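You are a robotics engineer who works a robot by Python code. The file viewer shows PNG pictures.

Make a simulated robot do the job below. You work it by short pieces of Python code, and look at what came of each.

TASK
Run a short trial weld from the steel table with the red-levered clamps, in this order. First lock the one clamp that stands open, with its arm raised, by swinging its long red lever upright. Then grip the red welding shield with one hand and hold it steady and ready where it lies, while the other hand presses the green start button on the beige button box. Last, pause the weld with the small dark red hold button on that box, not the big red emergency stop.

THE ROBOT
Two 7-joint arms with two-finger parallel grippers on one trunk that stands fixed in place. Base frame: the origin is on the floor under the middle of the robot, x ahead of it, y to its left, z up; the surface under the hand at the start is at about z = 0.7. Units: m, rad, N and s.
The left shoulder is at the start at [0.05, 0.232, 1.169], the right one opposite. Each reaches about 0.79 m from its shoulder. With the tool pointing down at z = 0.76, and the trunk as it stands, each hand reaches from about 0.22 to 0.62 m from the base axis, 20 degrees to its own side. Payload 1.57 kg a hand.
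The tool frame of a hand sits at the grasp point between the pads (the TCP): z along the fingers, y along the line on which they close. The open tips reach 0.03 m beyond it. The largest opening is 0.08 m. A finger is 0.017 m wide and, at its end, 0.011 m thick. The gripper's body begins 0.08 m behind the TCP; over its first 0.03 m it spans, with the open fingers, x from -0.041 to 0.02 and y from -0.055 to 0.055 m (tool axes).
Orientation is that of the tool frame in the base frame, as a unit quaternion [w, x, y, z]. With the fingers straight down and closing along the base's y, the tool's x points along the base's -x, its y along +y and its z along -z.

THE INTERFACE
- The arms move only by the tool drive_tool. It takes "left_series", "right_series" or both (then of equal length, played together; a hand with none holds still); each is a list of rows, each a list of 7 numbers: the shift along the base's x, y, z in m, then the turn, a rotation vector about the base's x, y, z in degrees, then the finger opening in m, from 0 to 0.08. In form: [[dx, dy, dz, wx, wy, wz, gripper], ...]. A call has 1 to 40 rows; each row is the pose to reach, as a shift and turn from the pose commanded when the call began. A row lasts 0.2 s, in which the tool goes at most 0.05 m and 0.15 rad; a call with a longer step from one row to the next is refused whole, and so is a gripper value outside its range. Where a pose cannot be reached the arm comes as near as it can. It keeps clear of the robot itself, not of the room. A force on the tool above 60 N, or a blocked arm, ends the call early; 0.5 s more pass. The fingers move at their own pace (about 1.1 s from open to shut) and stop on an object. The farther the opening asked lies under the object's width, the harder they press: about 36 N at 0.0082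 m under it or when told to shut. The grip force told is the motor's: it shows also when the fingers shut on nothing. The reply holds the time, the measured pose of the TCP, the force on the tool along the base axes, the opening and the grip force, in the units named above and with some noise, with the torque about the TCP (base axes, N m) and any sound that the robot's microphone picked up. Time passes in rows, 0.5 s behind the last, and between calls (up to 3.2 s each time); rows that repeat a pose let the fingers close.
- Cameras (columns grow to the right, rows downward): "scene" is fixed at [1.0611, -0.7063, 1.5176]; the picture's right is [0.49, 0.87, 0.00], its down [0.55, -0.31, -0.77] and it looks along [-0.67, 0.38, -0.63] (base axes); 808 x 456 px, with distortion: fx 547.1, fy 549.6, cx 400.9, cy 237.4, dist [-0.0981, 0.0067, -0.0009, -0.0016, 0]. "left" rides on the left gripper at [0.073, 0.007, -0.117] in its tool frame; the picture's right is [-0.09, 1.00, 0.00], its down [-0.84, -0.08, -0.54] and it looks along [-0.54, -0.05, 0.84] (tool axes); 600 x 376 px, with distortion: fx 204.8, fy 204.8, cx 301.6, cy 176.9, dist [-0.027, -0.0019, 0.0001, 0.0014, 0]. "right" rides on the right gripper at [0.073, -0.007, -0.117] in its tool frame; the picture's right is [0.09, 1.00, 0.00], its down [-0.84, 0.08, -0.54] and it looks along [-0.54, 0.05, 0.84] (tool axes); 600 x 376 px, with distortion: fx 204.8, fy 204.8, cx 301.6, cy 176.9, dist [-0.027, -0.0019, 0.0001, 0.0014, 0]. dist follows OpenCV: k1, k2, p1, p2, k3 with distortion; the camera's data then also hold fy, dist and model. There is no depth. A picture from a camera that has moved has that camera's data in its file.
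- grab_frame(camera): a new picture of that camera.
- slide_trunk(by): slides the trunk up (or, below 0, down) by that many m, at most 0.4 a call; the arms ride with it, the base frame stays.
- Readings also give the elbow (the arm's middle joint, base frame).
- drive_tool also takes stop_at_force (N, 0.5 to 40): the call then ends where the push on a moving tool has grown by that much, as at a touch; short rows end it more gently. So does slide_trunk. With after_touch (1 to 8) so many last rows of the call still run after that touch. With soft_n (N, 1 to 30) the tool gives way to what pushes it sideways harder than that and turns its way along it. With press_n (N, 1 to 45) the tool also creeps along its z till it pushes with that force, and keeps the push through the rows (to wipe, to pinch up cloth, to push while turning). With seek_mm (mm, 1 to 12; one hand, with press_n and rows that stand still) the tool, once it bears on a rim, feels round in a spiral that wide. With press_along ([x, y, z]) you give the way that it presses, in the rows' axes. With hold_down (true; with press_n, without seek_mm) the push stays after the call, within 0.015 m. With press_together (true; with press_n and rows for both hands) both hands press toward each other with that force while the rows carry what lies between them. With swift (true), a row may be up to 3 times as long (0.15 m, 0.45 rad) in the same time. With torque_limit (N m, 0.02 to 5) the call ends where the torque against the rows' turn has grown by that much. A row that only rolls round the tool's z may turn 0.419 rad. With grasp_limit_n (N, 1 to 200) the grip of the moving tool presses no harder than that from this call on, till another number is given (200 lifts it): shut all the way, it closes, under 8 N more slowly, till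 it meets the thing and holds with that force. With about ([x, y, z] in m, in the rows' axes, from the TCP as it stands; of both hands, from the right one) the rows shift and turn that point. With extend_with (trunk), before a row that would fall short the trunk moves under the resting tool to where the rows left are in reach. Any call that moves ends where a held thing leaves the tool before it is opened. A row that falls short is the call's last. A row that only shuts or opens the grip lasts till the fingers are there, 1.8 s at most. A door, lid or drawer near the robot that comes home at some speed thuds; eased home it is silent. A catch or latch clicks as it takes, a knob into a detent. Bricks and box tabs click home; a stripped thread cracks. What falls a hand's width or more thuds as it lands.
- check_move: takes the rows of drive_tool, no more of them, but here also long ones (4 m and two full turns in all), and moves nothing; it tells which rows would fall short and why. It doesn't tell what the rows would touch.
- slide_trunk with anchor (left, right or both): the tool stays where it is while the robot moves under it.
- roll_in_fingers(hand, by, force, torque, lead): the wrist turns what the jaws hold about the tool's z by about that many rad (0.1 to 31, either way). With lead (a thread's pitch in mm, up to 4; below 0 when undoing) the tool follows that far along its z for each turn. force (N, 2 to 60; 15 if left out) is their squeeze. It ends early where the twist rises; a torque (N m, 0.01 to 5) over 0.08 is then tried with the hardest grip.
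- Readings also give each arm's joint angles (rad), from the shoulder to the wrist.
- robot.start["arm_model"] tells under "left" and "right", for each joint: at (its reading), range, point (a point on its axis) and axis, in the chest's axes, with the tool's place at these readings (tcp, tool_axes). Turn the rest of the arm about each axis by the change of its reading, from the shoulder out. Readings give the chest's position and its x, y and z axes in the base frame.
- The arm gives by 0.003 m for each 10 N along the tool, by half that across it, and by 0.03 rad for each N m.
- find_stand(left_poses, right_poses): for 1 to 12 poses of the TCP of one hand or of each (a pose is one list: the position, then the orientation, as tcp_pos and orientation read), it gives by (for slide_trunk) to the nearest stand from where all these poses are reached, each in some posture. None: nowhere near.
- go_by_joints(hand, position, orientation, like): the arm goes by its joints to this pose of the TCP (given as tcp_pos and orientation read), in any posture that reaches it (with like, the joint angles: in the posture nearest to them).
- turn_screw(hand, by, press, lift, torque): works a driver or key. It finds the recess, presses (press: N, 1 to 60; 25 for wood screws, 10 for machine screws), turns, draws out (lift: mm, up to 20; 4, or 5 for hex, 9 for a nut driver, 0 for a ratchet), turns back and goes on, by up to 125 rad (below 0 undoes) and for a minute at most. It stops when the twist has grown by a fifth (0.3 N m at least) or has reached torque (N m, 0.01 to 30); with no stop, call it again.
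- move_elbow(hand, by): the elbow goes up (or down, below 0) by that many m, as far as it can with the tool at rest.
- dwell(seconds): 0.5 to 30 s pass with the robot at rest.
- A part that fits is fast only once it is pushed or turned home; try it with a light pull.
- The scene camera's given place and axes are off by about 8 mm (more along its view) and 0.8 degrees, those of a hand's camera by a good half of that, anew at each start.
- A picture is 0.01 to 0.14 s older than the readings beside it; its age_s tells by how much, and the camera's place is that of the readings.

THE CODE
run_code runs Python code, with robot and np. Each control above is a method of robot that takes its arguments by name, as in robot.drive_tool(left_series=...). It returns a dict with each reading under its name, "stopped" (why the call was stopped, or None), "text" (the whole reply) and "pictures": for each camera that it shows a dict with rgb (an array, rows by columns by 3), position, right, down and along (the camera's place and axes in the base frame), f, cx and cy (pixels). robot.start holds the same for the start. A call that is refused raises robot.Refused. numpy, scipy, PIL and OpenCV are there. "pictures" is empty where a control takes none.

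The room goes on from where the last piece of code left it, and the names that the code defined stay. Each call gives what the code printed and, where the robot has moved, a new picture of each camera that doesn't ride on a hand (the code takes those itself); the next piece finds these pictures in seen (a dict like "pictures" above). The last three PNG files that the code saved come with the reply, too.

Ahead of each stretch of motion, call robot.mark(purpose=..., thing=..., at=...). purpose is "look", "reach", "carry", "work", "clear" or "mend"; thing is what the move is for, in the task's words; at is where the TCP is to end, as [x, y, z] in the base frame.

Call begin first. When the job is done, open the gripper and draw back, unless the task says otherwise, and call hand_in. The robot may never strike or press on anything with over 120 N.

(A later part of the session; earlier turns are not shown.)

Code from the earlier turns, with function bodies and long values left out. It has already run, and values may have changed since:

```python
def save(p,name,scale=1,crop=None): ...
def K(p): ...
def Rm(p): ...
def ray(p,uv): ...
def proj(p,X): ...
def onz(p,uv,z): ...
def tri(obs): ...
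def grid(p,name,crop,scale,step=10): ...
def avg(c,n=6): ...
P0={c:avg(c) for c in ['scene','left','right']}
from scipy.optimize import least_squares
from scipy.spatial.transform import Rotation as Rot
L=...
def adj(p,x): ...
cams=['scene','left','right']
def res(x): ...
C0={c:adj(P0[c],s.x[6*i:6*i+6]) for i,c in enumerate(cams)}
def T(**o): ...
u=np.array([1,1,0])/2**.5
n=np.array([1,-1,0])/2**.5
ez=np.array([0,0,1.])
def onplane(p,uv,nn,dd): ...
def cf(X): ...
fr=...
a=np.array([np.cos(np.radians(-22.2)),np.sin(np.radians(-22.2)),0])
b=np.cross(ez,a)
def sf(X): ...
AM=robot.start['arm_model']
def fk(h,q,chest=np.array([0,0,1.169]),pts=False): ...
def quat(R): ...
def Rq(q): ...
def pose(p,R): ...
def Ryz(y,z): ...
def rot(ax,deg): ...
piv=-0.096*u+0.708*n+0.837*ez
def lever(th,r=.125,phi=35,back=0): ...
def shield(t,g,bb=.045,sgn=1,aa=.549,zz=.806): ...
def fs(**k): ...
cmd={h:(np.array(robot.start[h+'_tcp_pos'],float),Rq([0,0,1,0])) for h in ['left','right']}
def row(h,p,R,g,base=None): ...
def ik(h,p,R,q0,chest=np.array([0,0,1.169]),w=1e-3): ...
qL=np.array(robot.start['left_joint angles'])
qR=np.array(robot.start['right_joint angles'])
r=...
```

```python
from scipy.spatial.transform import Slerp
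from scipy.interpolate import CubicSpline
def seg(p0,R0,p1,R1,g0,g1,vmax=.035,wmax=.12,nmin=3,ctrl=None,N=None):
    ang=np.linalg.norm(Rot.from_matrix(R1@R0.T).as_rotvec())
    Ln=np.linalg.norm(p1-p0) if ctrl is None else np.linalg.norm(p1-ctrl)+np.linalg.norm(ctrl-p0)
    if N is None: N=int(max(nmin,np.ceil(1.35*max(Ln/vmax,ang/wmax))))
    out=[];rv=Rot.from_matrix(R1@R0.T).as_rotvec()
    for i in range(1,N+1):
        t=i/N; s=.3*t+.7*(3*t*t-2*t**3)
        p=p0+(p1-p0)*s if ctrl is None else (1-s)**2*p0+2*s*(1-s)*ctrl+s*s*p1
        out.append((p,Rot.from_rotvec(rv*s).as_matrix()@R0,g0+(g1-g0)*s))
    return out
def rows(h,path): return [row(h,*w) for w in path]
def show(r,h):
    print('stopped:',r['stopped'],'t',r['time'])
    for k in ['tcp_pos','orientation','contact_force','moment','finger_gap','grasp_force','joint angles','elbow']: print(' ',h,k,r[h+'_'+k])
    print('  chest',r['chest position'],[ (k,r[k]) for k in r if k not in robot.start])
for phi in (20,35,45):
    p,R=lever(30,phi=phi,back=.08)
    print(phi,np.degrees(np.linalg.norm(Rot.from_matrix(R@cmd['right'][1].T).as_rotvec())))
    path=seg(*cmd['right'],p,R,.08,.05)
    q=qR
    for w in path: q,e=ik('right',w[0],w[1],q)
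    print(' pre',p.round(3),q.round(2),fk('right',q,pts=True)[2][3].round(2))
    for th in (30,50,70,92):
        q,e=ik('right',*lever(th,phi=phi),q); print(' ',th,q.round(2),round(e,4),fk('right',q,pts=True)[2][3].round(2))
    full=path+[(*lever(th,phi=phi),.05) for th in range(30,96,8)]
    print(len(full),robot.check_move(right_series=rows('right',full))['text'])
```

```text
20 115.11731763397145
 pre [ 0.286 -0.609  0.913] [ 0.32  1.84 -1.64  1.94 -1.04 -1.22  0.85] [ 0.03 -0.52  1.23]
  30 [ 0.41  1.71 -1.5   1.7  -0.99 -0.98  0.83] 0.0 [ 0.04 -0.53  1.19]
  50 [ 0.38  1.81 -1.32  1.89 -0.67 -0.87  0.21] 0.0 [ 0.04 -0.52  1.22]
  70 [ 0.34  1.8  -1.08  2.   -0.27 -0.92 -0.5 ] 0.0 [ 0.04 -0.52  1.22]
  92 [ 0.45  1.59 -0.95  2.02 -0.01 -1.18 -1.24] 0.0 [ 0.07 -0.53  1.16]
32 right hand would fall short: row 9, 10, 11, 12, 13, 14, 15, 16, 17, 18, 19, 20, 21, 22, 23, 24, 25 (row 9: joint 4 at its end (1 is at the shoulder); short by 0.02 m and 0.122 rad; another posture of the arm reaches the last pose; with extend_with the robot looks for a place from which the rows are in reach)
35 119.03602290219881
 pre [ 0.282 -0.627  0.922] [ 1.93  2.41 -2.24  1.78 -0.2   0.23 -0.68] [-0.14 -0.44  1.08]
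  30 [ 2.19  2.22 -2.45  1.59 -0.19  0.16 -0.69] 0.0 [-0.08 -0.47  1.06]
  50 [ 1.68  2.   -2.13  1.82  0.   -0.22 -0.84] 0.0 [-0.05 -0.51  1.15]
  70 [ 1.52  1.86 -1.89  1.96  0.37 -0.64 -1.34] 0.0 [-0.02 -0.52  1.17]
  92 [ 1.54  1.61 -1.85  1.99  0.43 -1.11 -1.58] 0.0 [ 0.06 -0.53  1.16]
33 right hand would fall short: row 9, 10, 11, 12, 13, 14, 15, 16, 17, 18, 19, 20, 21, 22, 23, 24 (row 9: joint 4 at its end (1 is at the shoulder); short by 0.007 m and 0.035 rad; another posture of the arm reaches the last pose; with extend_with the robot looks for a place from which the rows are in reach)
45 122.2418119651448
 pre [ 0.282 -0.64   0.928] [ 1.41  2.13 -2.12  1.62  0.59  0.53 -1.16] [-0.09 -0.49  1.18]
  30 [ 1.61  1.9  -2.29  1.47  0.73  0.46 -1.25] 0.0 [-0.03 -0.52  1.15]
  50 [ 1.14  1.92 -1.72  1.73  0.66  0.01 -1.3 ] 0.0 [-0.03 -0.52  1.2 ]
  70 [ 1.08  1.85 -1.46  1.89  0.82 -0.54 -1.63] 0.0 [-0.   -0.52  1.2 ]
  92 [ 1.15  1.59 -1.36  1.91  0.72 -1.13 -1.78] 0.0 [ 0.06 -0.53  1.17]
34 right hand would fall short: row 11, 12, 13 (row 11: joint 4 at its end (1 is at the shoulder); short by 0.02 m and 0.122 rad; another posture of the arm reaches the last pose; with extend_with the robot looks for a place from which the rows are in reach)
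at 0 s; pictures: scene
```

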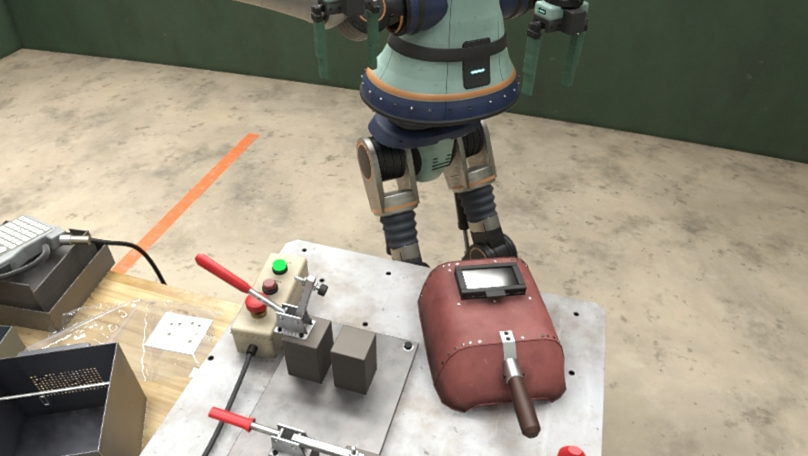

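```python
FL=np.diag([-1.,-1,1])
for flip in (0,1):
  for phi in (35,50):
    def lv(th,back=0):
        p,R=lever(th,phi=phi,back=back); return p,(R@FL if flip else R)
    p,R=lv(30,.08)
    print('flip',flip,phi,np.degrees(np.linalg.norm(Rot.from_matrix(R@cmd['right'][1].T).as_rotvec())))
    path=seg(*cmd['right'],p,R,.08,.05,ctrl=np.array([.28,-.58,1.10]))
    q=qR
    for i,w in enumerate(path):
        q,e=ik('right',w[0],w[1],q)
        if i%4==3: print('   ',i,q.round(2),round(e,4))
    print(' pre',p.round(3),q.round(2),fk('right',q,pts=True)[2][3].round(2))
    for th in (30,50,70,92):
        q,e=ik('right',*lv(th),q); print(' ',th,q.round(2),round(e,4),fk('right',q,pts=True)[2][3].round(2))
    full=path+[(*lv(th),.05) for th in range(30,96,8)]
    print(len(full),robot.check_move(right_series=rows('right',full))['text'])
```

```text
flip 0 35 119.03602290219881
    3 [ 0.75  1.82 -0.06  2.25  2.04 -1.98  0.49] 0.0
    7 [ 1.08  2.06 -0.61  2.33  1.71 -1.67 -0.05] 0.0
    11 [ 1.23  2.29 -1.13  2.4   1.26 -1.11 -0.48] 0.0
    15 [ 1.38  2.37 -1.66  2.28  0.72 -0.52 -0.71] 0.0
    19 [ 1.66  2.37 -2.06  2.01  0.37 -0.05 -0.93] 0.0
    23 [ 1.84  2.36 -2.25  1.78  0.25  0.23 -1.07] 0.0
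 pre [ 0.282 -0.627  0.922] [ 1.84  2.36 -2.25  1.78  0.25  0.23 -1.07] [-0.14 -0.45  1.1 ]
  30 [ 2.13  2.17 -2.46  1.59  0.26  0.17 -1.09] 0.0 [-0.07 -0.48  1.07]
  50 [ 1.84  2.04 -2.2   1.82  0.3  -0.23 -1.21] 0.0 [-0.06 -0.5   1.13]
  70 [ 1.75  1.89 -2.06  1.96  0.41 -0.67 -1.46] 0.0 [-0.02 -0.52  1.15]
  92 [ 1.75  1.61 -2.05  1.99  0.42 -1.12 -1.59] 0.0 [ 0.06 -0.53  1.16]
33 every row is in reach
flip 0 50 124.00674442638434
    3 [ 0.8   1.83 -0.1   2.25  2.06 -1.97  0.48] 0.0
    7 [ 1.14  2.07 -0.64  2.3   1.78 -1.65 -0.11] 0.0
    11 [ 1.33  2.29 -1.13  2.31  1.48 -1.14 -0.69] 0.0
    15 [ 1.47  2.38 -1.58  2.15  1.44 -0.6  -1.39] 0.0
    19 [ 1.94  2.41 -1.93  1.84  1.88 -0.6  -2.47] 0.0
    23 [ 2.41  2.49 -2.01  1.56  1.9  -0.95 -3.  ] 0.0
 pre [ 0.282 -0.646  0.93 ] [ 2.65  2.57 -1.93  1.53  1.68 -1.17 -3.  ] [-0.05 -0.41  0.96]
  30 [ 2.84  2.51 -2.15  1.41  1.57 -1.05 -3.  ] 0.0047 [-0.01 -0.42  0.95]
  50 [ 2.78  2.41 -2.23  1.67  1.2  -1.07 -2.71] 0.0 [-0.01 -0.44  0.97]
  70 [ 2.81  2.23 -2.43  1.83  0.86 -1.22 -2.43] 0.0 [ 0.01 -0.47  1.  ]
  92 [ 2.41  1.58 -2.57  1.86  0.84 -1.17 -1.89] 0.0 [ 0.07 -0.53  1.16]
34 right hand would fall short: row 26 (row 26: joint 2, 7 at its end (1 is at the shoulder); short by 0.011 m and 0.017 rad; another posture of the arm reaches the last pose; with extend_with the robot looks for a place from which the rows are in reach)
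flip 1 35 103.17066457611469
    3 [ 1.03  2.01 -0.45  2.2   2.14 -1.74  0.56] 0.0
    7 [ 1.29  2.24 -0.99  2.11  2.04 -1.33  0.36] 0.0
    11 [ 1.5   2.34 -1.47  2.01  2.02 -0.88  0.27] 0.0
    15 [ 1.8   2.41 -1.91  1.9   2.07 -0.51  0.15] 0.0
    19 [ 2.12  2.53 -2.16  1.8   2.12 -0.38  0.  ] 0.0
 pre [ 0.282 -0.627  0.922] [ 2.16  2.55 -2.19  1.78  2.12 -0.37 -0.02] [-0.14 -0.41  1.03]
  30 [ 2.37  2.35 -2.4   1.59  2.1  -0.27  0.  ] 0.0 [-0.08 -0.45  1.02]
  50 [ 1.43  1.94 -1.99  1.82  2.74  0.24 -0.35] 0.0 [-0.04 -0.51  1.17]
  70 [-0.29  2.17 -0.7   1.96  2.86  0.6  -0.  ] 0.0001 [ 0.11 -0.48  1.31]
  92 [-0.68  2.57 -0.62  1.95  2.86  0.62  0.2 ] 0.0506 [ 0.21 -0.4   1.35]
30 right hand would fall short: row 29, 30 (row 29: joint 2, 5 at its end (1 is at the shoulder); short by 0.018 m and 0.14 rad; another posture of the arm reaches the last pose; with extend_with the robot looks for a place from which the rows are in reach)
flip 1 50 93.3070742535729
    3 [ 1.04  2.03 -0.5   2.16  2.14 -1.72  0.51] 0.0
    7 [ 1.27  2.21 -1.05  1.98  2.11 -1.33  0.26] 0.0
    11 [ 1.51  2.25 -1.54  1.78  2.23 -0.96  0.07] 0.0
    15 [ 1.85  2.28 -1.97  1.6   2.4  -0.74 -0.12] 0.0
 pre [ 0.282 -0.646  0.93 ] [ 2.04  2.33 -2.12  1.52  2.46 -0.7  -0.2 ] [-0.11 -0.46  1.07]
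  30 [ 2.28  2.17 -2.39  1.39  2.47 -0.58 -0.21] 0.0 [-0.06 -0.48  1.06]
  50 [ 1.91  2.02 -2.12  1.67  1.71 -0.43  0.54] 0.0 [-0.05 -0.5   1.12]
  70 [ 1.94  1.88 -2.05  1.83  1.06 -0.79  1.07] 0.0 [-0.01 -0.52  1.13]
  92 [ 1.92  1.58 -2.07  1.86  0.85 -1.17  1.25] 0.0 [ 0.07 -0.53  1.17]
28 every row is in reach
at 0 s; pictures: scene
```

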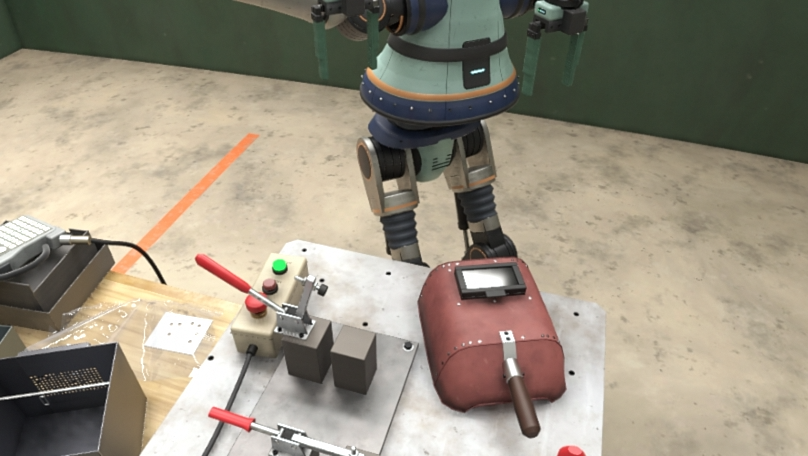

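```python
PHI=55
def lv(th,back=0,r=.125):
    p,R=lever(th,r=r,phi=PHI,back=back); return p,R@FL
def fingerpts(p,R,g):
    pts=[(x,s*(g/2+t),z) for x in (-.0085,.0085) for s in(-1,1) for t in (0,.012) for z in np.linspace(-.08,.03,12)]
    return p+np.array(pts)@R.T
def segdist(P_,A,B):
    t=np.clip((P_-A)@(B-A)/((B-A)@(B-A)),0,1); return np.linalg.norm(P_-(A+t[:,None]*(B-A)),axis=1).min()
tip=lever(30,r=.16)[0]
p,R=lv(29.6,.09)
path=seg(*cmd['right'],p,R,.08,.055,ctrl=np.array([.24,-.60,1.03]))
print(len(path),[round(segdist(fingerpts(*w),piv,tip)-.011,3) for w in path])
full=path+[(*lv(th),.05) for th in range(30,96,8)]
print(robot.check_move(right_series=rows('right',full))['text'],p)
```

```text
18 [np.float64(0.336), np.float64(0.318), np.float64(0.295), np.float64(0.27), np.float64(0.242), np.float64(0.213), np.float64(0.184), np.float64(0.157), np.float64(0.131), np.float64(0.108), np.float64(0.088), np.float64(0.071), np.float64(0.058), np.float64(0.048), np.float64(0.04), np.float64(0.036), np.float64(0.034), np.float64(0.032)]
every row is in reach [ 0.27406673 -0.65419211  0.93515795]
at 0 s; pictures: scene
```

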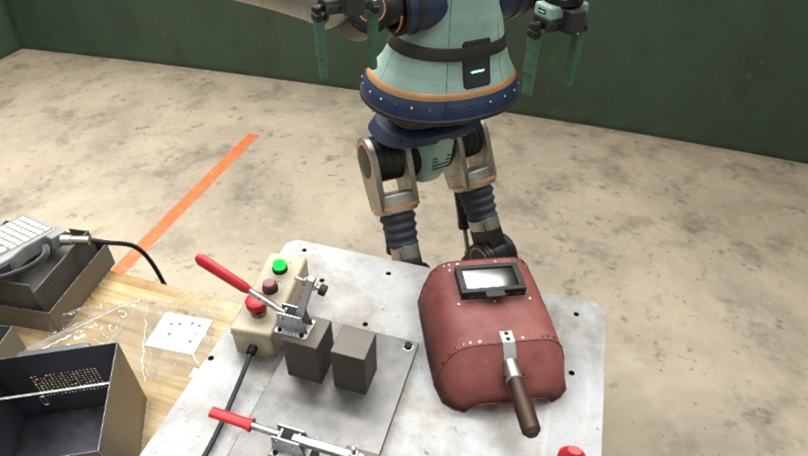

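```python
def go(h,path,**k):
    r=robot.drive_tool(**{h+'_series':rows(h,path)},**k)
    if r['stopped'] is None and not any(x in k for x in('soft_n','press_n')): cmd[h]=(path[-1][0].copy(),path[-1][1].copy())
    else: cmd[h]=(np.array(r[h+'_tcp_pos'],float),Rq(r[h+'_orientation']))
    show(r,h); return r
robot.mark(purpose='reach',thing='long red lever of the open clamp',at=[float(v) for v in lv(29.6)[0]])
r=go('right',path)
print(r['text'])
print(cmd['right'][0],quat(cmd['right'][1]))
R1=avg('right'); save(R1,'r.png',2)
```

```text
stopped: None t 4.0
  right tcp_pos [0.2742, -0.6547, 0.935]
  right orientation [0.422, 0.456, 0.703, 0.345]
  right contact_force [0.3, -0.3, 0.0]
  right moment [-0.01, -0.02, -0.01]
  right finger_gap 0.0547
  right grasp_force 0.1
  right joint angles [2.025, 2.269, -2.091, 1.405, 2.501, -0.853, -0.211]
  right elbow [-0.1025, -0.4684, 1.0803]
  chest [0.0001, -0.0002, 1.1684] [("right joints allow a turn about the tool's z of", [3.316, -2.967])]
time: 4.0
left_tcp_pos: [0.4076, -0.0471, 1.1449]
left_orientation: [0.0, 0.0, 1.0, 0.0]
left_contact_force: [-0.2, 0.4, 0.1]
left_moment: [-0.02, 0.0, -0.02]
left_finger_gap: 0.0799
left_grasp_force: 0.1
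left_joint angles: [1.953, 0.012, -1.429, 1.267, 1.902, -1.813, 1.325]
left_elbow: [0.3208, 0.2166, 1.2824]
right_tcp_pos: [0.2742, -0.6547, 0.935]
right_orientation: [0.422, 0.456, 0.703, 0.345]
right_contact_force: [0.3, -0.3, 0.0]
right_moment: [-0.01, -0.02, -0.01]
right_finger_gap: 0.0547
right_grasp_force: 0.1
right_joint angles: [2.025, 2.269, -2.091, 1.405, 2.501, -0.853, -0.211]
right_elbow: [-0.1025, -0.4684, 1.0803]
right joints allow a turn about the tool's z of: [3.316, -2.967]
trunk travel left (down, up): [-0.337, 0.105]
chest position: [0.0001, -0.0002, 1.1684]
chest axes: [[1.0, 0.0, 0.0], [0.0, 1.0, 0.0002], [0.0, -0.0002, 1.0]]
[ 0.27406673 -0.65419211  0.93515795] [0.42369734397115677, 0.45518277920807154, 0.7036443578958141, 0.34376418636267314]
at 4 s; pictures: scene, r.png
```

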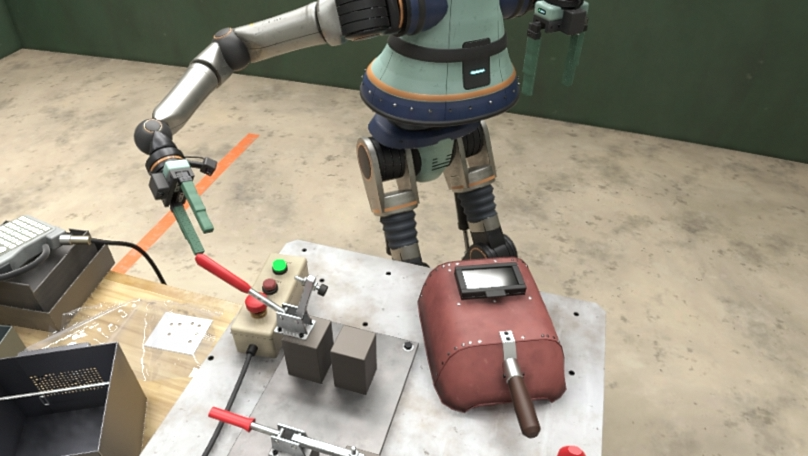

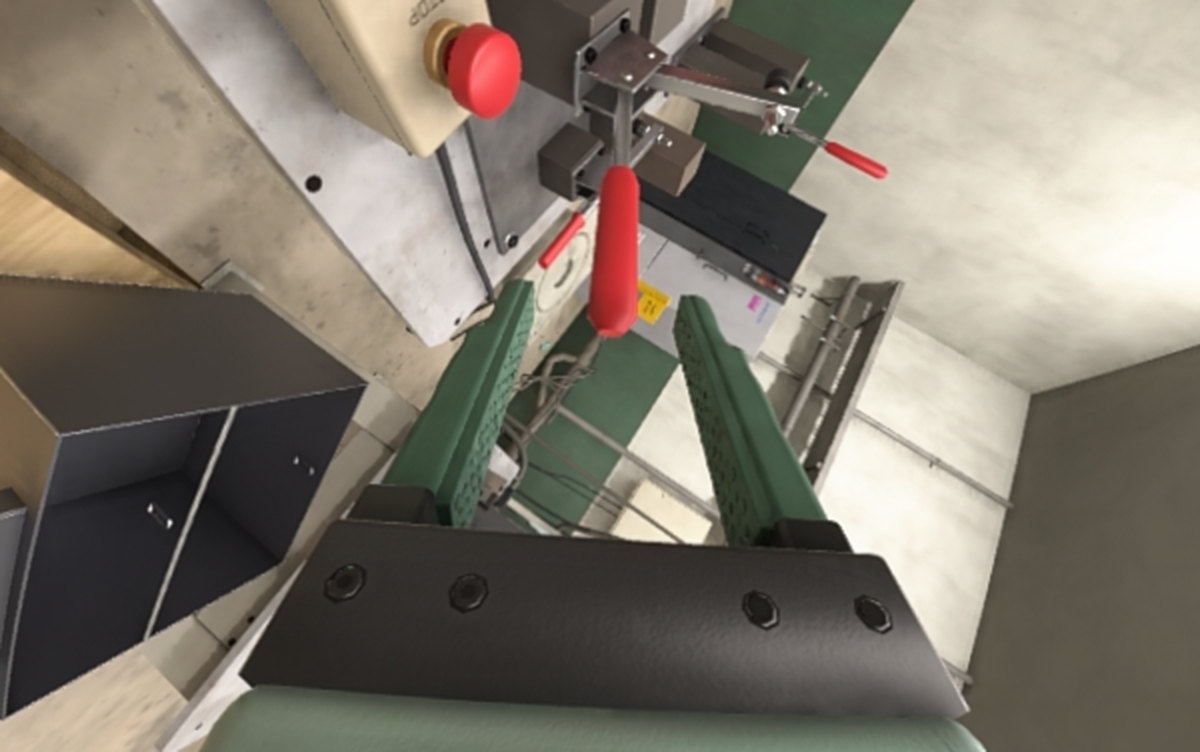

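```python
def adjc(p,x):  # correction in the camera's own axes
    M=Rm(p); return adj(p,np.r_[M.T@x[:3],M.T@x[3:]])
V={'scene':('scene',P0['scene']),'left':('left',P0['left']),'right':('right',P0['right']),'R1':('right',R1)}
L['E']['R1']=(156.3,91.8)
L['pin']=dict(left=(72.5,125),right=(207.3,163.7),R1=(313.3,38.3))
L['bb']=dict(right=(211.3,157),left=(81.5,118.9),R1=(294.8,28.3))
L['I']=dict(right=(173.5,175.6),left=(89.6,160),R1=(243.3,121.5))
L['J']=dict(right=(141.7,172),R1=(228.5,160.5))
L['bolt3']=dict(right=(176,185.3),left=(93.7,170.2),R1=(256.2,120.5))
TABLE=list('ABCDEGHIJ')
def bundle(fixed=[]):
    names=list(L)
    def views(x): return {v:adjc(p,x[6*cams.index(c):6*cams.index(c)+6]) for v,(c,p) in V.items()}
    def res(x):
        C=views(x);r=[]
        for i,c in enumerate(cams):
            s=1 if c=='scene' else .55
            r+=list(x[6*i:6*i+3]/(.006*s))+list(x[6*i+3:6*i+6]/(np.radians(.7)*s))
        for k,Xk in zip(names,x[18:-1].reshape(-1,3)):
            for c,uv in L[k].items(): r+=list((proj(C[c],Xk)[0]-uv)/.4)
            if k in TABLE: r.append((Xk[2]-x[-1])/.0005)
        for v,X,uv,sg in fixed: r+=list((proj(C[v],X)[0]-uv)/sg)
        return np.array(r)
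    x0=np.r_[np.zeros(18),np.concatenate([tri([(V[c][1],uv) for c,uv in L[k].items()])[0] for k in names]),.7]
    s=least_squares(res,x0,x_scale=.01)
    C=views(s.x);print(s.cost,s.x[:18].reshape(3,6).round(4),s.x[-1])
    W={}
    for k,o in L.items():
        X,e=tri([(C[c],uv) for c,uv in o.items()]); W[k]=X; print(k,X.round(4),np.abs(e).max())
    return C,W,s.x[:18].reshape(3,6)
C0,W,CX=bundle()
print(cf(W['pin']))
print('tip',T(scene=(196.5,257.3),right=(123.5,138.8),R1=(306,165)))
print('junction',T(scene=(249.2,290.0),right=(179,157),left=(28.1,118.1),R1=(310.3,85)))
print(proj(C0['R1'],[piv,lever(29.6,r=.067)[0],lever(29.6,r=.125)[0],lever(29.6,r=.168)[0]]))
grid(R1,'r.png',(200,0,400,180),6)
```

```text
7.478210247400168 [[ 0.0033 -0.0011  0.0009 -0.0112  0.0018 -0.0189]
 [-0.0024  0.0012 -0.0014  0.0046 -0.001  -0.0016]
 [-0.0012  0.0026 -0.0005 -0.005  -0.0058 -0.0038]] 0.6997681249569683
A [ 0.1475 -0.4373  0.7002] 0.1
B [ 0.2555 -0.4394  0.6999] 0.2
C [ 0.4084 -0.4109  0.6995] 0.2
D [ 0.3023 -0.3039  0.6996] 0.1
E [ 0.3501 -0.7015  0.6995] 0.3
F [ 0.5039 -0.3683  0.715 ] 0.3
G [ 0.5875 -0.0219  0.6998] 0.0
H [ 0.6931 -0.1292  0.6997] 0.1
green [ 0.2614 -0.5243  0.7864] 0.2
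hold [ 0.3034 -0.5583  0.7889] 0.3
r1 [ 0.5281 -0.2805  0.8047] 0.2
r2 [ 0.5779 -0.1577  0.805 ] 0.1
r3 [ 0.4468 -0.2479  0.805 ] 0.1
s1 [ 0.6254 -0.248   0.8081] 0.2
s2 [ 0.6372 -0.253   0.8089] 0.3
bolt2 [ 0.3647 -0.5063  0.7143] 0.1
pin [ 0.4252 -0.5604  0.8401] 0.1
bb [ 0.42   -0.5597  0.8144] 0.5
I [ 0.5693 -0.7528  0.7005] 0.1
J [ 0.5659 -0.8624  0.6989] 0.1
bolt3 [ 0.5994 -0.7441  0.7149] 0.2
[-0.0956  0.6969  0.8401]
tip (array([ 0.3334, -0.6726,  0.9233]), [array([-0.4,  0.2]), array([ 0.4, -0.3]), array([0.7, 0.1])])
junction (array([ 0.3932, -0.6087,  0.8731]), [array([ 0.6, -0.2]), array([-1.1, -0.2]), array([ 1.2, -0.1]), array([0.3, 0.3])])
[[310.04747286  45.92608438]
 [307.66170187  84.82122768]
 [305.12872743 126.5007768 ]
 [302.89327378 163.60780527]]
at 4 s; pictures: r.png
```

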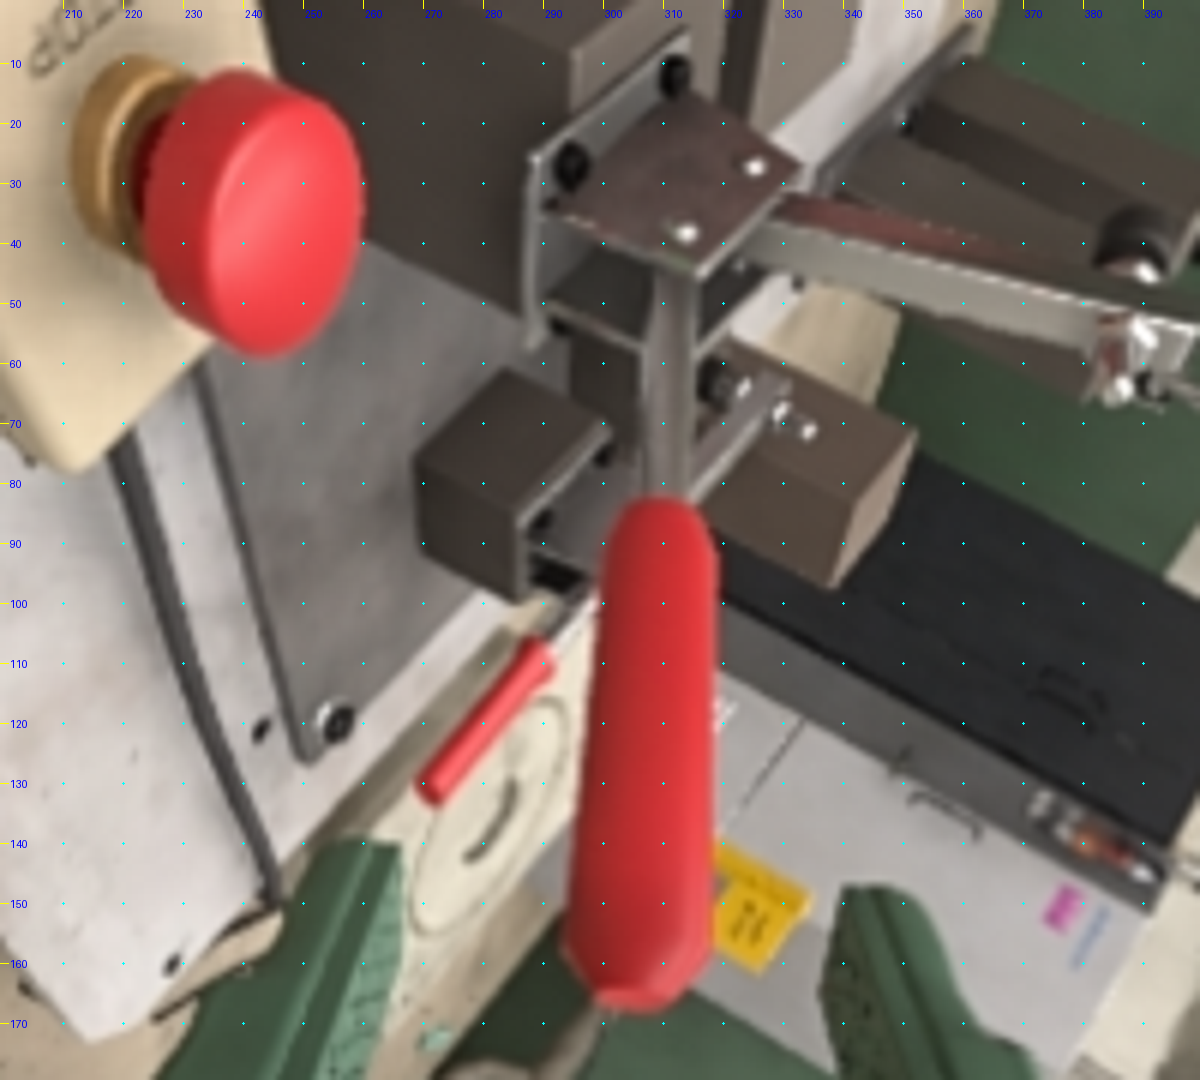

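```python
piv=-0.095*u+0.710*n+0.8405*ez
print(proj(C0['R1'],[piv,lever(29.7,r=.067)[0],lever(29.7,r=.125)[0],lever(29.7,r=.168)[0]]))
TH0=29.7
p,R=lv(TH0)
path=seg(*cmd['right'],p,R,.055,.04,vmax=.02)+[(p,R,0.0)]
r=go('right',path,grasp_limit_n=30)
save(robot.grab_frame(camera='right')['pictures']['right'],'r.png',2)
```

```text
[[312.57539774  48.11252493]
 [310.58981579  87.01489239]
 [308.47958848 128.62414799]
 [306.61580711 165.60402588]]
stopped: None t 6.3
  right tcp_pos [0.3567, -0.6438, 0.9035]
  right orientation [0.424, 0.453, 0.705, 0.343]
  right contact_force [3.1, -2.4, 2.1]
  right moment [-0.02, 0.06, -0.02]
  right finger_gap 0.0241
  right grasp_force 27.3
  right joint angles [2.327, 2.133, -2.391, 1.309, 2.435, -0.716, -0.187]
  right elbow [-0.047, -0.4871, 1.0586]
  chest [0.0011, 0.0012, 1.1691] [("right joints allow a turn about the tool's z of", [3.316, -2.967])]
at 6 s; pictures: scene, r.png
```

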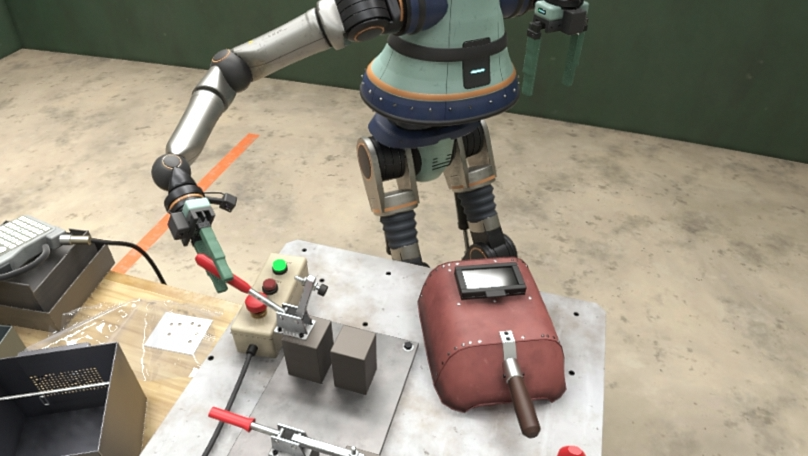

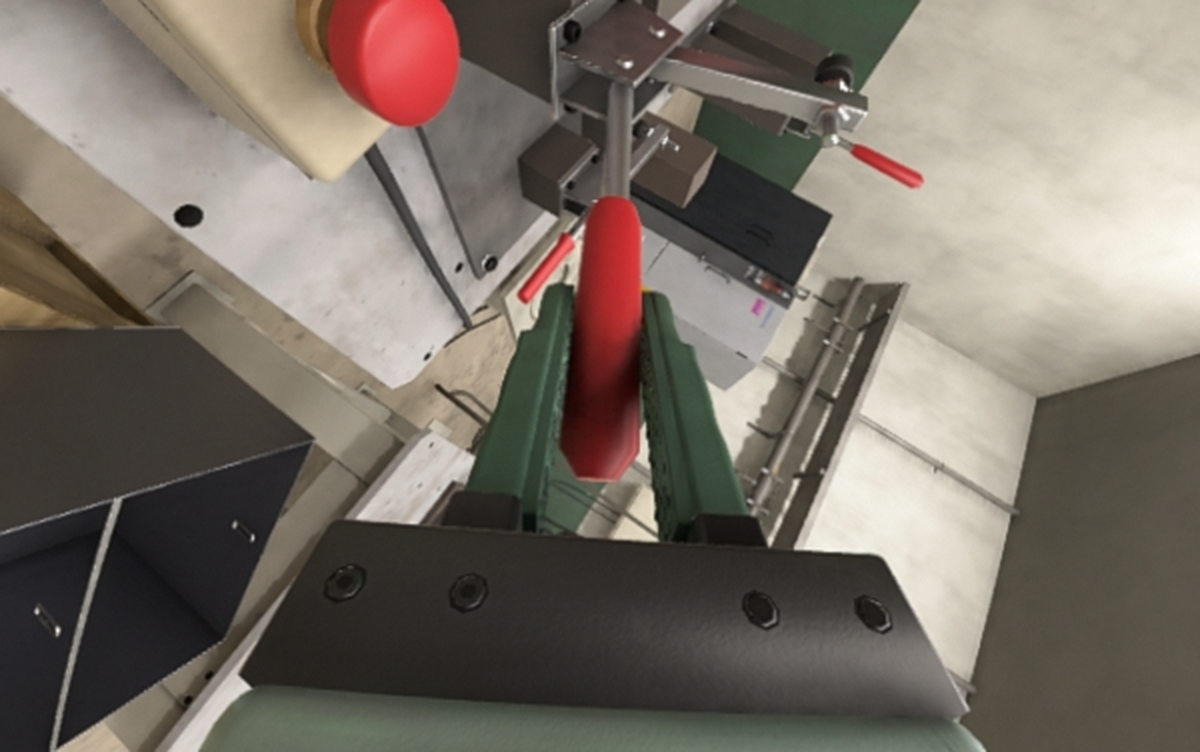

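```python
robot.mark(purpose='work',thing='long red lever of the open clamp',at=[float(v) for v in lv(90)[0]])
path=[(*lv(th),0.0) for th in np.linspace(TH0,90,28)[1:]]
print(robot.check_move(right_series=rows('right',path))['text'])
r=go('right',path,stop_at_force=30)
def st(r):
    d=np.array(r['right_tcp_pos'])-piv;F=np.array(r['right_contact_force'])
    print('angle',np.degrees(np.arctan2(d[2],-d@u)).round(1),'r',np.hypot(d[2],d@u).round(4),'n',(d@n).round(4),'F(u,n,z)',cf(F))
st(r);print(r['text'][-300:])
save(robot.grab_frame(camera='right')['pictures']['right'],'r.png',2)
S2=avg('scene',3);save(S2,'s.png',4,(180,130,420,400))
save(robot.grab_frame(camera='left')['pictures']['left'],'l.png',4,(0,40,240,280))
```

```text
every row is in reach
stopped: None t 12.1
  right tcp_pos [0.4359, -0.5674, 0.9667]
  right orientation [0.281, 0.364, 0.881, -0.11]
  right contact_force [3.6, 3.3, 1.1]
  right moment [0.07, -0.19, 0.16]
  right finger_gap 0.0234
  right grasp_force 27.1
  right joint angles [1.489, 1.578, -1.592, 1.799, 0.997, -1.162, 1.152]
  right elbow [0.0672, -0.527, 1.1693]
  chest [0.0011, 0.0013, 1.1691] [("right joints allow a turn about the tool's z of", [1.745, -4.014]), ('heard', 'click')]
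angle 90.9 r 0.1262 n -0.0006 F(u,n,z) [4.879  0.2121 1.1   ]
.162, 1.152]
right_elbow: [0.0672, -0.527, 1.1693]
right joints allow a turn about the tool's z of: [1.745, -4.014]
trunk travel left (down, up): [-0.337, 0.105]
chest position: [0.0011, 0.0013, 1.1691]
chest axes: [[1.0, -0.0001, -0.0002], [0.0001, 1.0, -0.0002], [0.0002, 0.0002, 1.0]]
heard: click
at 12 s; pictures: scene, r.png, s.png, l.png
```

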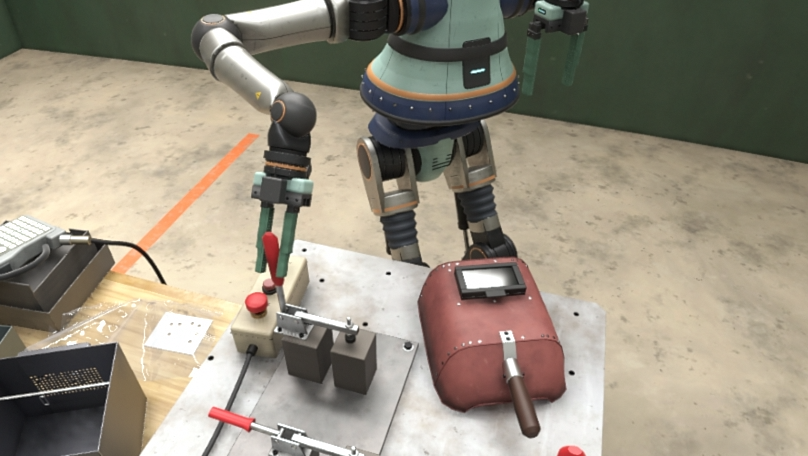

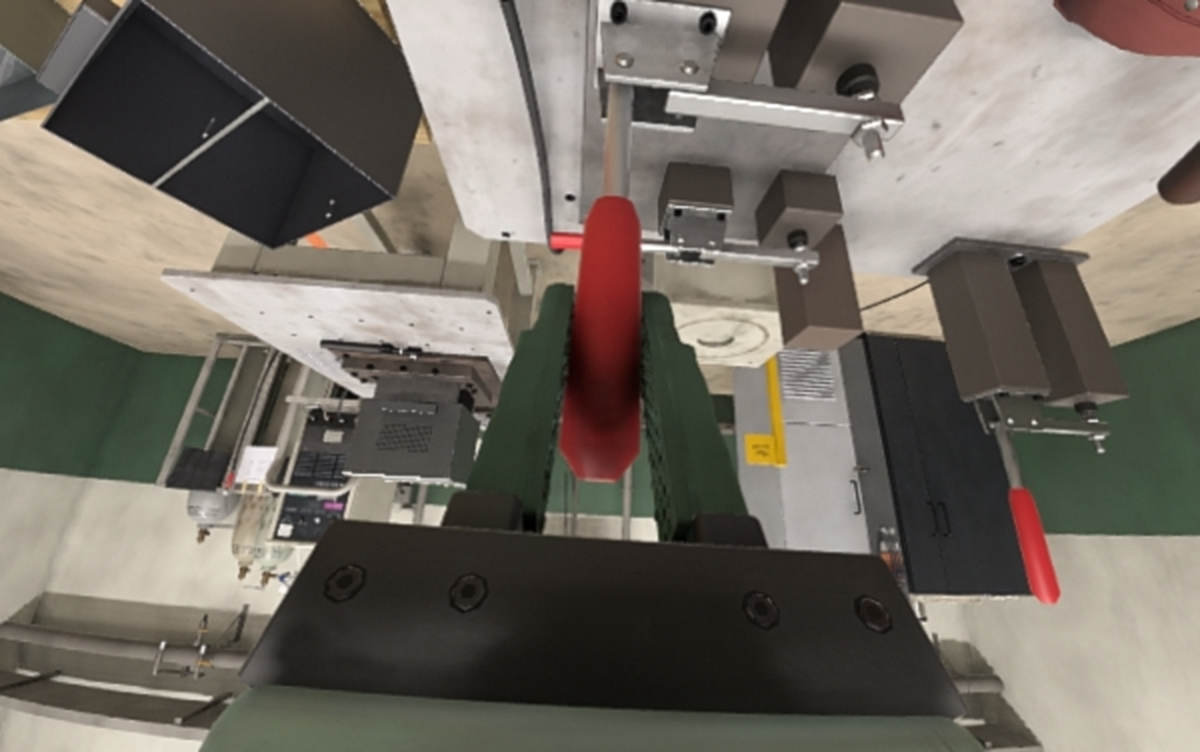

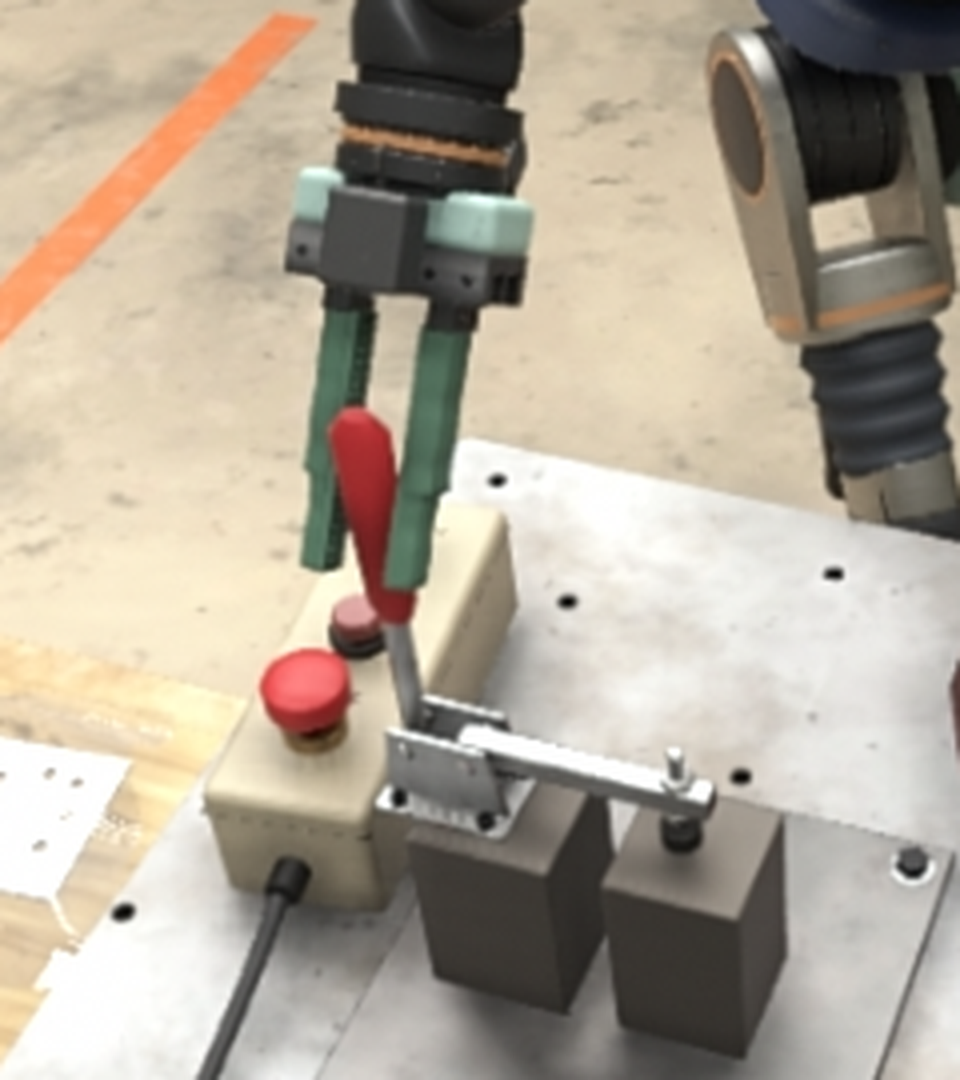

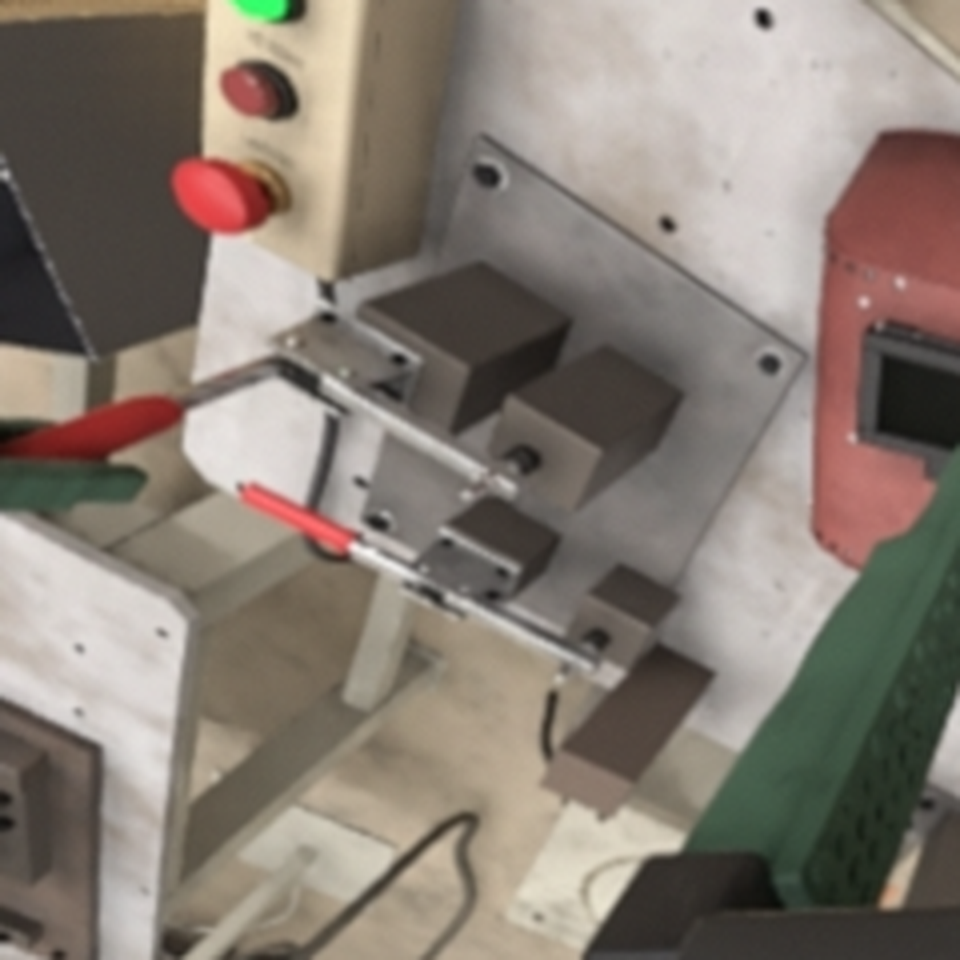

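```python
R2=avg('right',4)
path=[(*lv(th),0.0) for th in np.linspace(90,96,7)[1:]]
r=go('right',path,stop_at_force=10); st(r)
save(robot.grab_frame(camera='right')['pictures']['right'],'r.png',2)
```

```text
stopped: stopped in row 5 (right hand): the force on the tool changed by as much as was asked; the commanded pose now lies on the row's line, as far along as the tool got t 13.5
  right tcp_pos [0.4363, -0.5671, 0.9662]
  right orientation [0.274, 0.367, 0.88, -0.127]
  right contact_force [-3.0, 0.6, -1.3]
  right moment [0.28, -0.34, 0.07]
  right finger_gap 0.0239
  right grasp_force 27.8
  right joint angles [1.484, 1.553, -1.587, 1.794, 0.976, -1.206, 1.166]
  right elbow [0.0754, -0.527, 1.1674]
  chest [0.0006, 0.0011, 1.1691] [("right joints allow a turn about the tool's z of", [1.745, -4.014]), ('stopped in row 5 (right hand)', "the force on the tool changed by as much as was asked; the commanded pose now lies on the row's line, as far along as the tool got")]
angle 91.1 r 0.1257 n -0.0005 F(u,n,z) [-1.6971 -2.5456 -1.3   ]
at 14 s; pictures: scene, r.png
```

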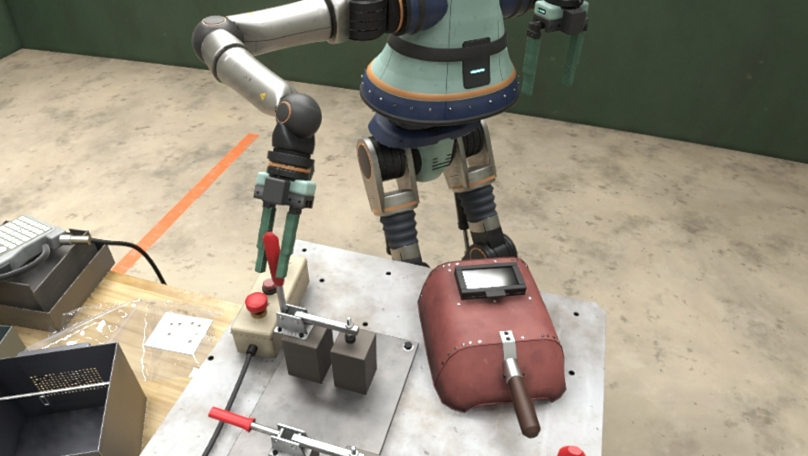

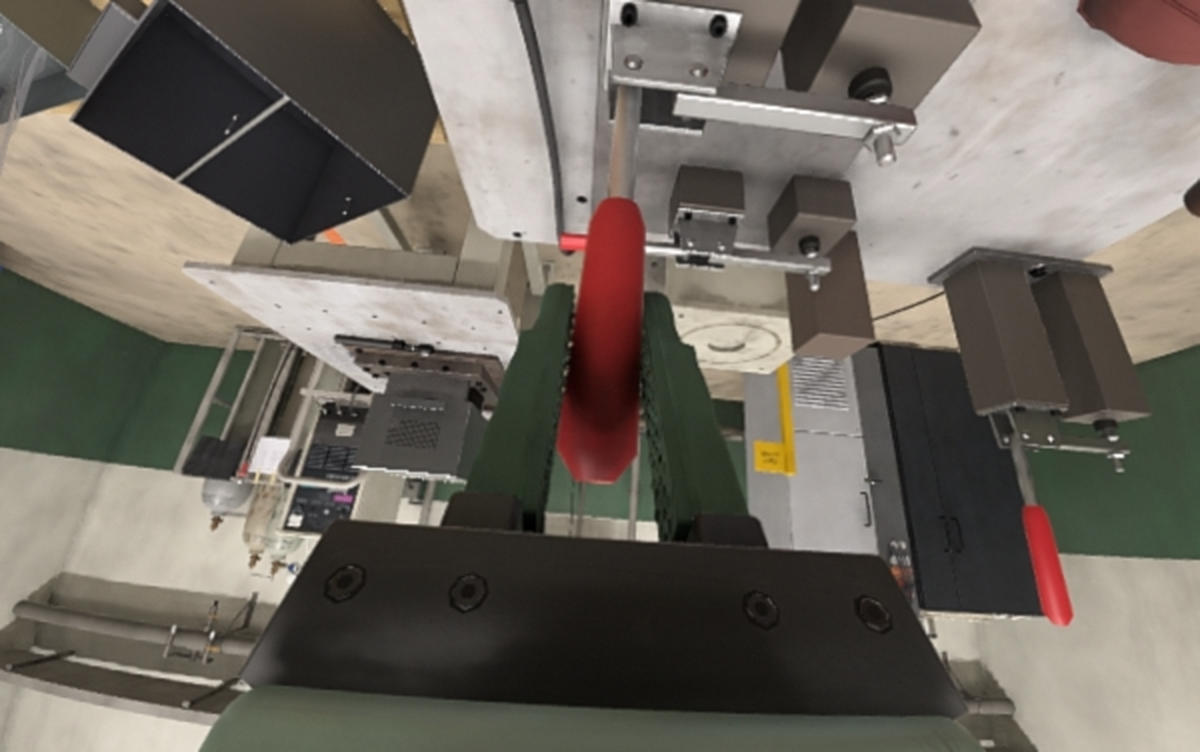

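```python
green=W['green'].copy();hold=W['hold'].copy()
RB=Ryz(u,-ez)
p0,R0=cmd['right']
pe=np.array([green[0],green[1],1.05])
path=seg(p0,R0,pe,RB,.05,.05,ctrl=p0-.10*R0[:,2],vmax=.028)
N=len(path)
path=[(p0,R0,.05)]+[(w[0],w[1],.05 if i<N*.5 else max(0,.05*(1-(i+1-N*.5)/(N*.4)))) for i,w in enumerate(path)]
tip=lever(90,r=.16)[0]
print([(float(round(segdist(fingerpts(*w),piv,tip)-.012,3)),round(w[2],3)) for w in path])
t=robot.check_move(right_series=rows('right',path))['text'];print(t)
assert 'every row' in t
robot.mark(purpose='clear',thing='long red lever of the open clamp',at=[float(v) for v in pe])
r=go('right',path)
R3=avg('right');save(R3,'r.png',2)
```

```text
[(0.01, 0.05), (0.01, 0.05), (0.011, 0.05), (0.012, 0.05), (0.014, 0.05), (0.023, 0.05), (0.039, 0.05), (0.058, 0.04), (0.081, 0.029), (0.104, 0.019), (0.126, 0.008), (0.144, 0), (0.155, 0)]
every row is in reach
stopped: None t 17.0
  right tcp_pos [0.262, -0.5238, 1.0512]
  right orientation [-0.001, 0.376, 0.926, 0.001]
  right contact_force [-0.1, 0.0, -0.1]
  right moment [-0.01, -0.06, -0.02]
  right finger_gap 0.0
  right grasp_force 13.5
  right joint angles [1.663, 1.829, -1.323, 1.88, 1.656, -1.899, 0.834]
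  right elbow [-0.0084, -0.5218, 1.1655]
  chest [0.0014, 0.0003, 1.1693] [("right joints allow a turn about the tool's z of", [2.094, -3.84])]
at 17 s; pictures: scene, r.png
```

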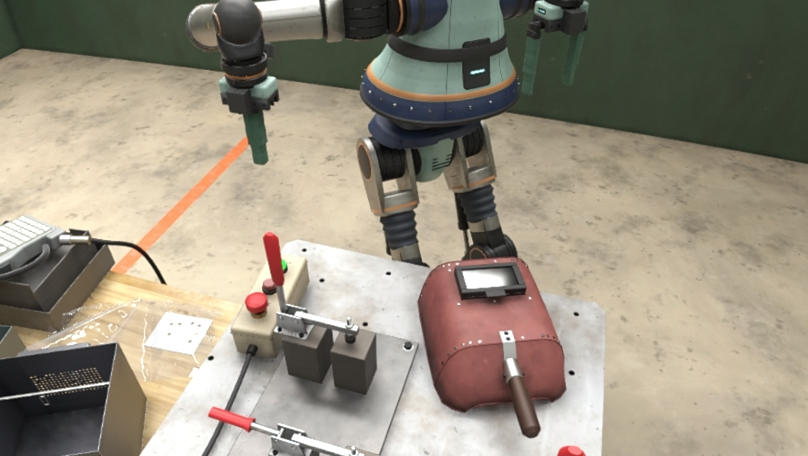

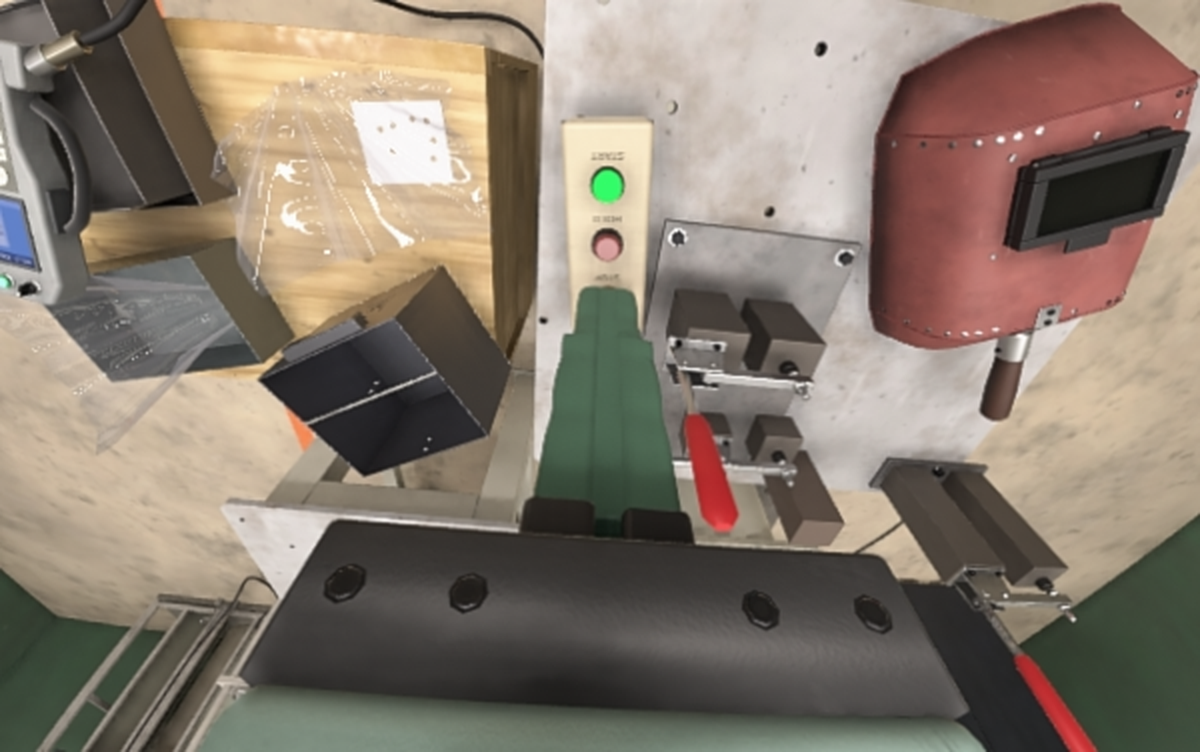

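```python
robot.mark(purpose='reach',thing='red welding shield',at=[float(v) for v in shield(40,4.5,sgn=-1,zz=.812)[0]])
r=robot.slide_trunk(by=-0.175)
show(r,'left');show(r,'right')
for h in cmd: cmd[h]=(cmd[h][0]-.175*ez,cmd[h][1]); print(cmd[h][0])
R4=avg('right');save(R4,'r.png',2)
L1=avg('left');save(L1,'l.png',2)
```

```text
stopped: None t 19.8
  left tcp_pos [0.4087, -0.0481, 0.9708]
  left orientation [0.0, 0.0, 1.0, 0.0]
  left contact_force [-0.8, -1.3, 0.2]
  left moment [0.03, -0.02, 0.0]
  left finger_gap 0.0799
  left grasp_force 0.0
  left joint angles [1.951, 0.014, -1.433, 1.272, 1.901, -1.808, 1.326]
  left elbow [0.3202, 0.2144, 1.1075]
  chest [-0.0001, 0.0012, 0.9951] []
stopped: None t 19.8
  right tcp_pos [0.2636, -0.524, 0.8765]
  right orientation [-0.001, 0.377, 0.926, 0.0]
  right contact_force [0.4, -0.4, 0.0]
  right moment [-0.01, 0.01, -0.01]
  right finger_gap 0.0
  right grasp_force 13.7
  right joint angles [1.707, 1.827, -1.361, 1.881, 1.646, -1.906, 0.836]
  right elbow [-0.0074, -0.523, 0.9916]
  chest [-0.0001, 0.0012, 0.9951] []
[ 0.4075 -0.0469  0.97  ]
[ 0.26143922 -0.52429135  0.875     ]
at 20 s; pictures: scene, r.png, l.png
```

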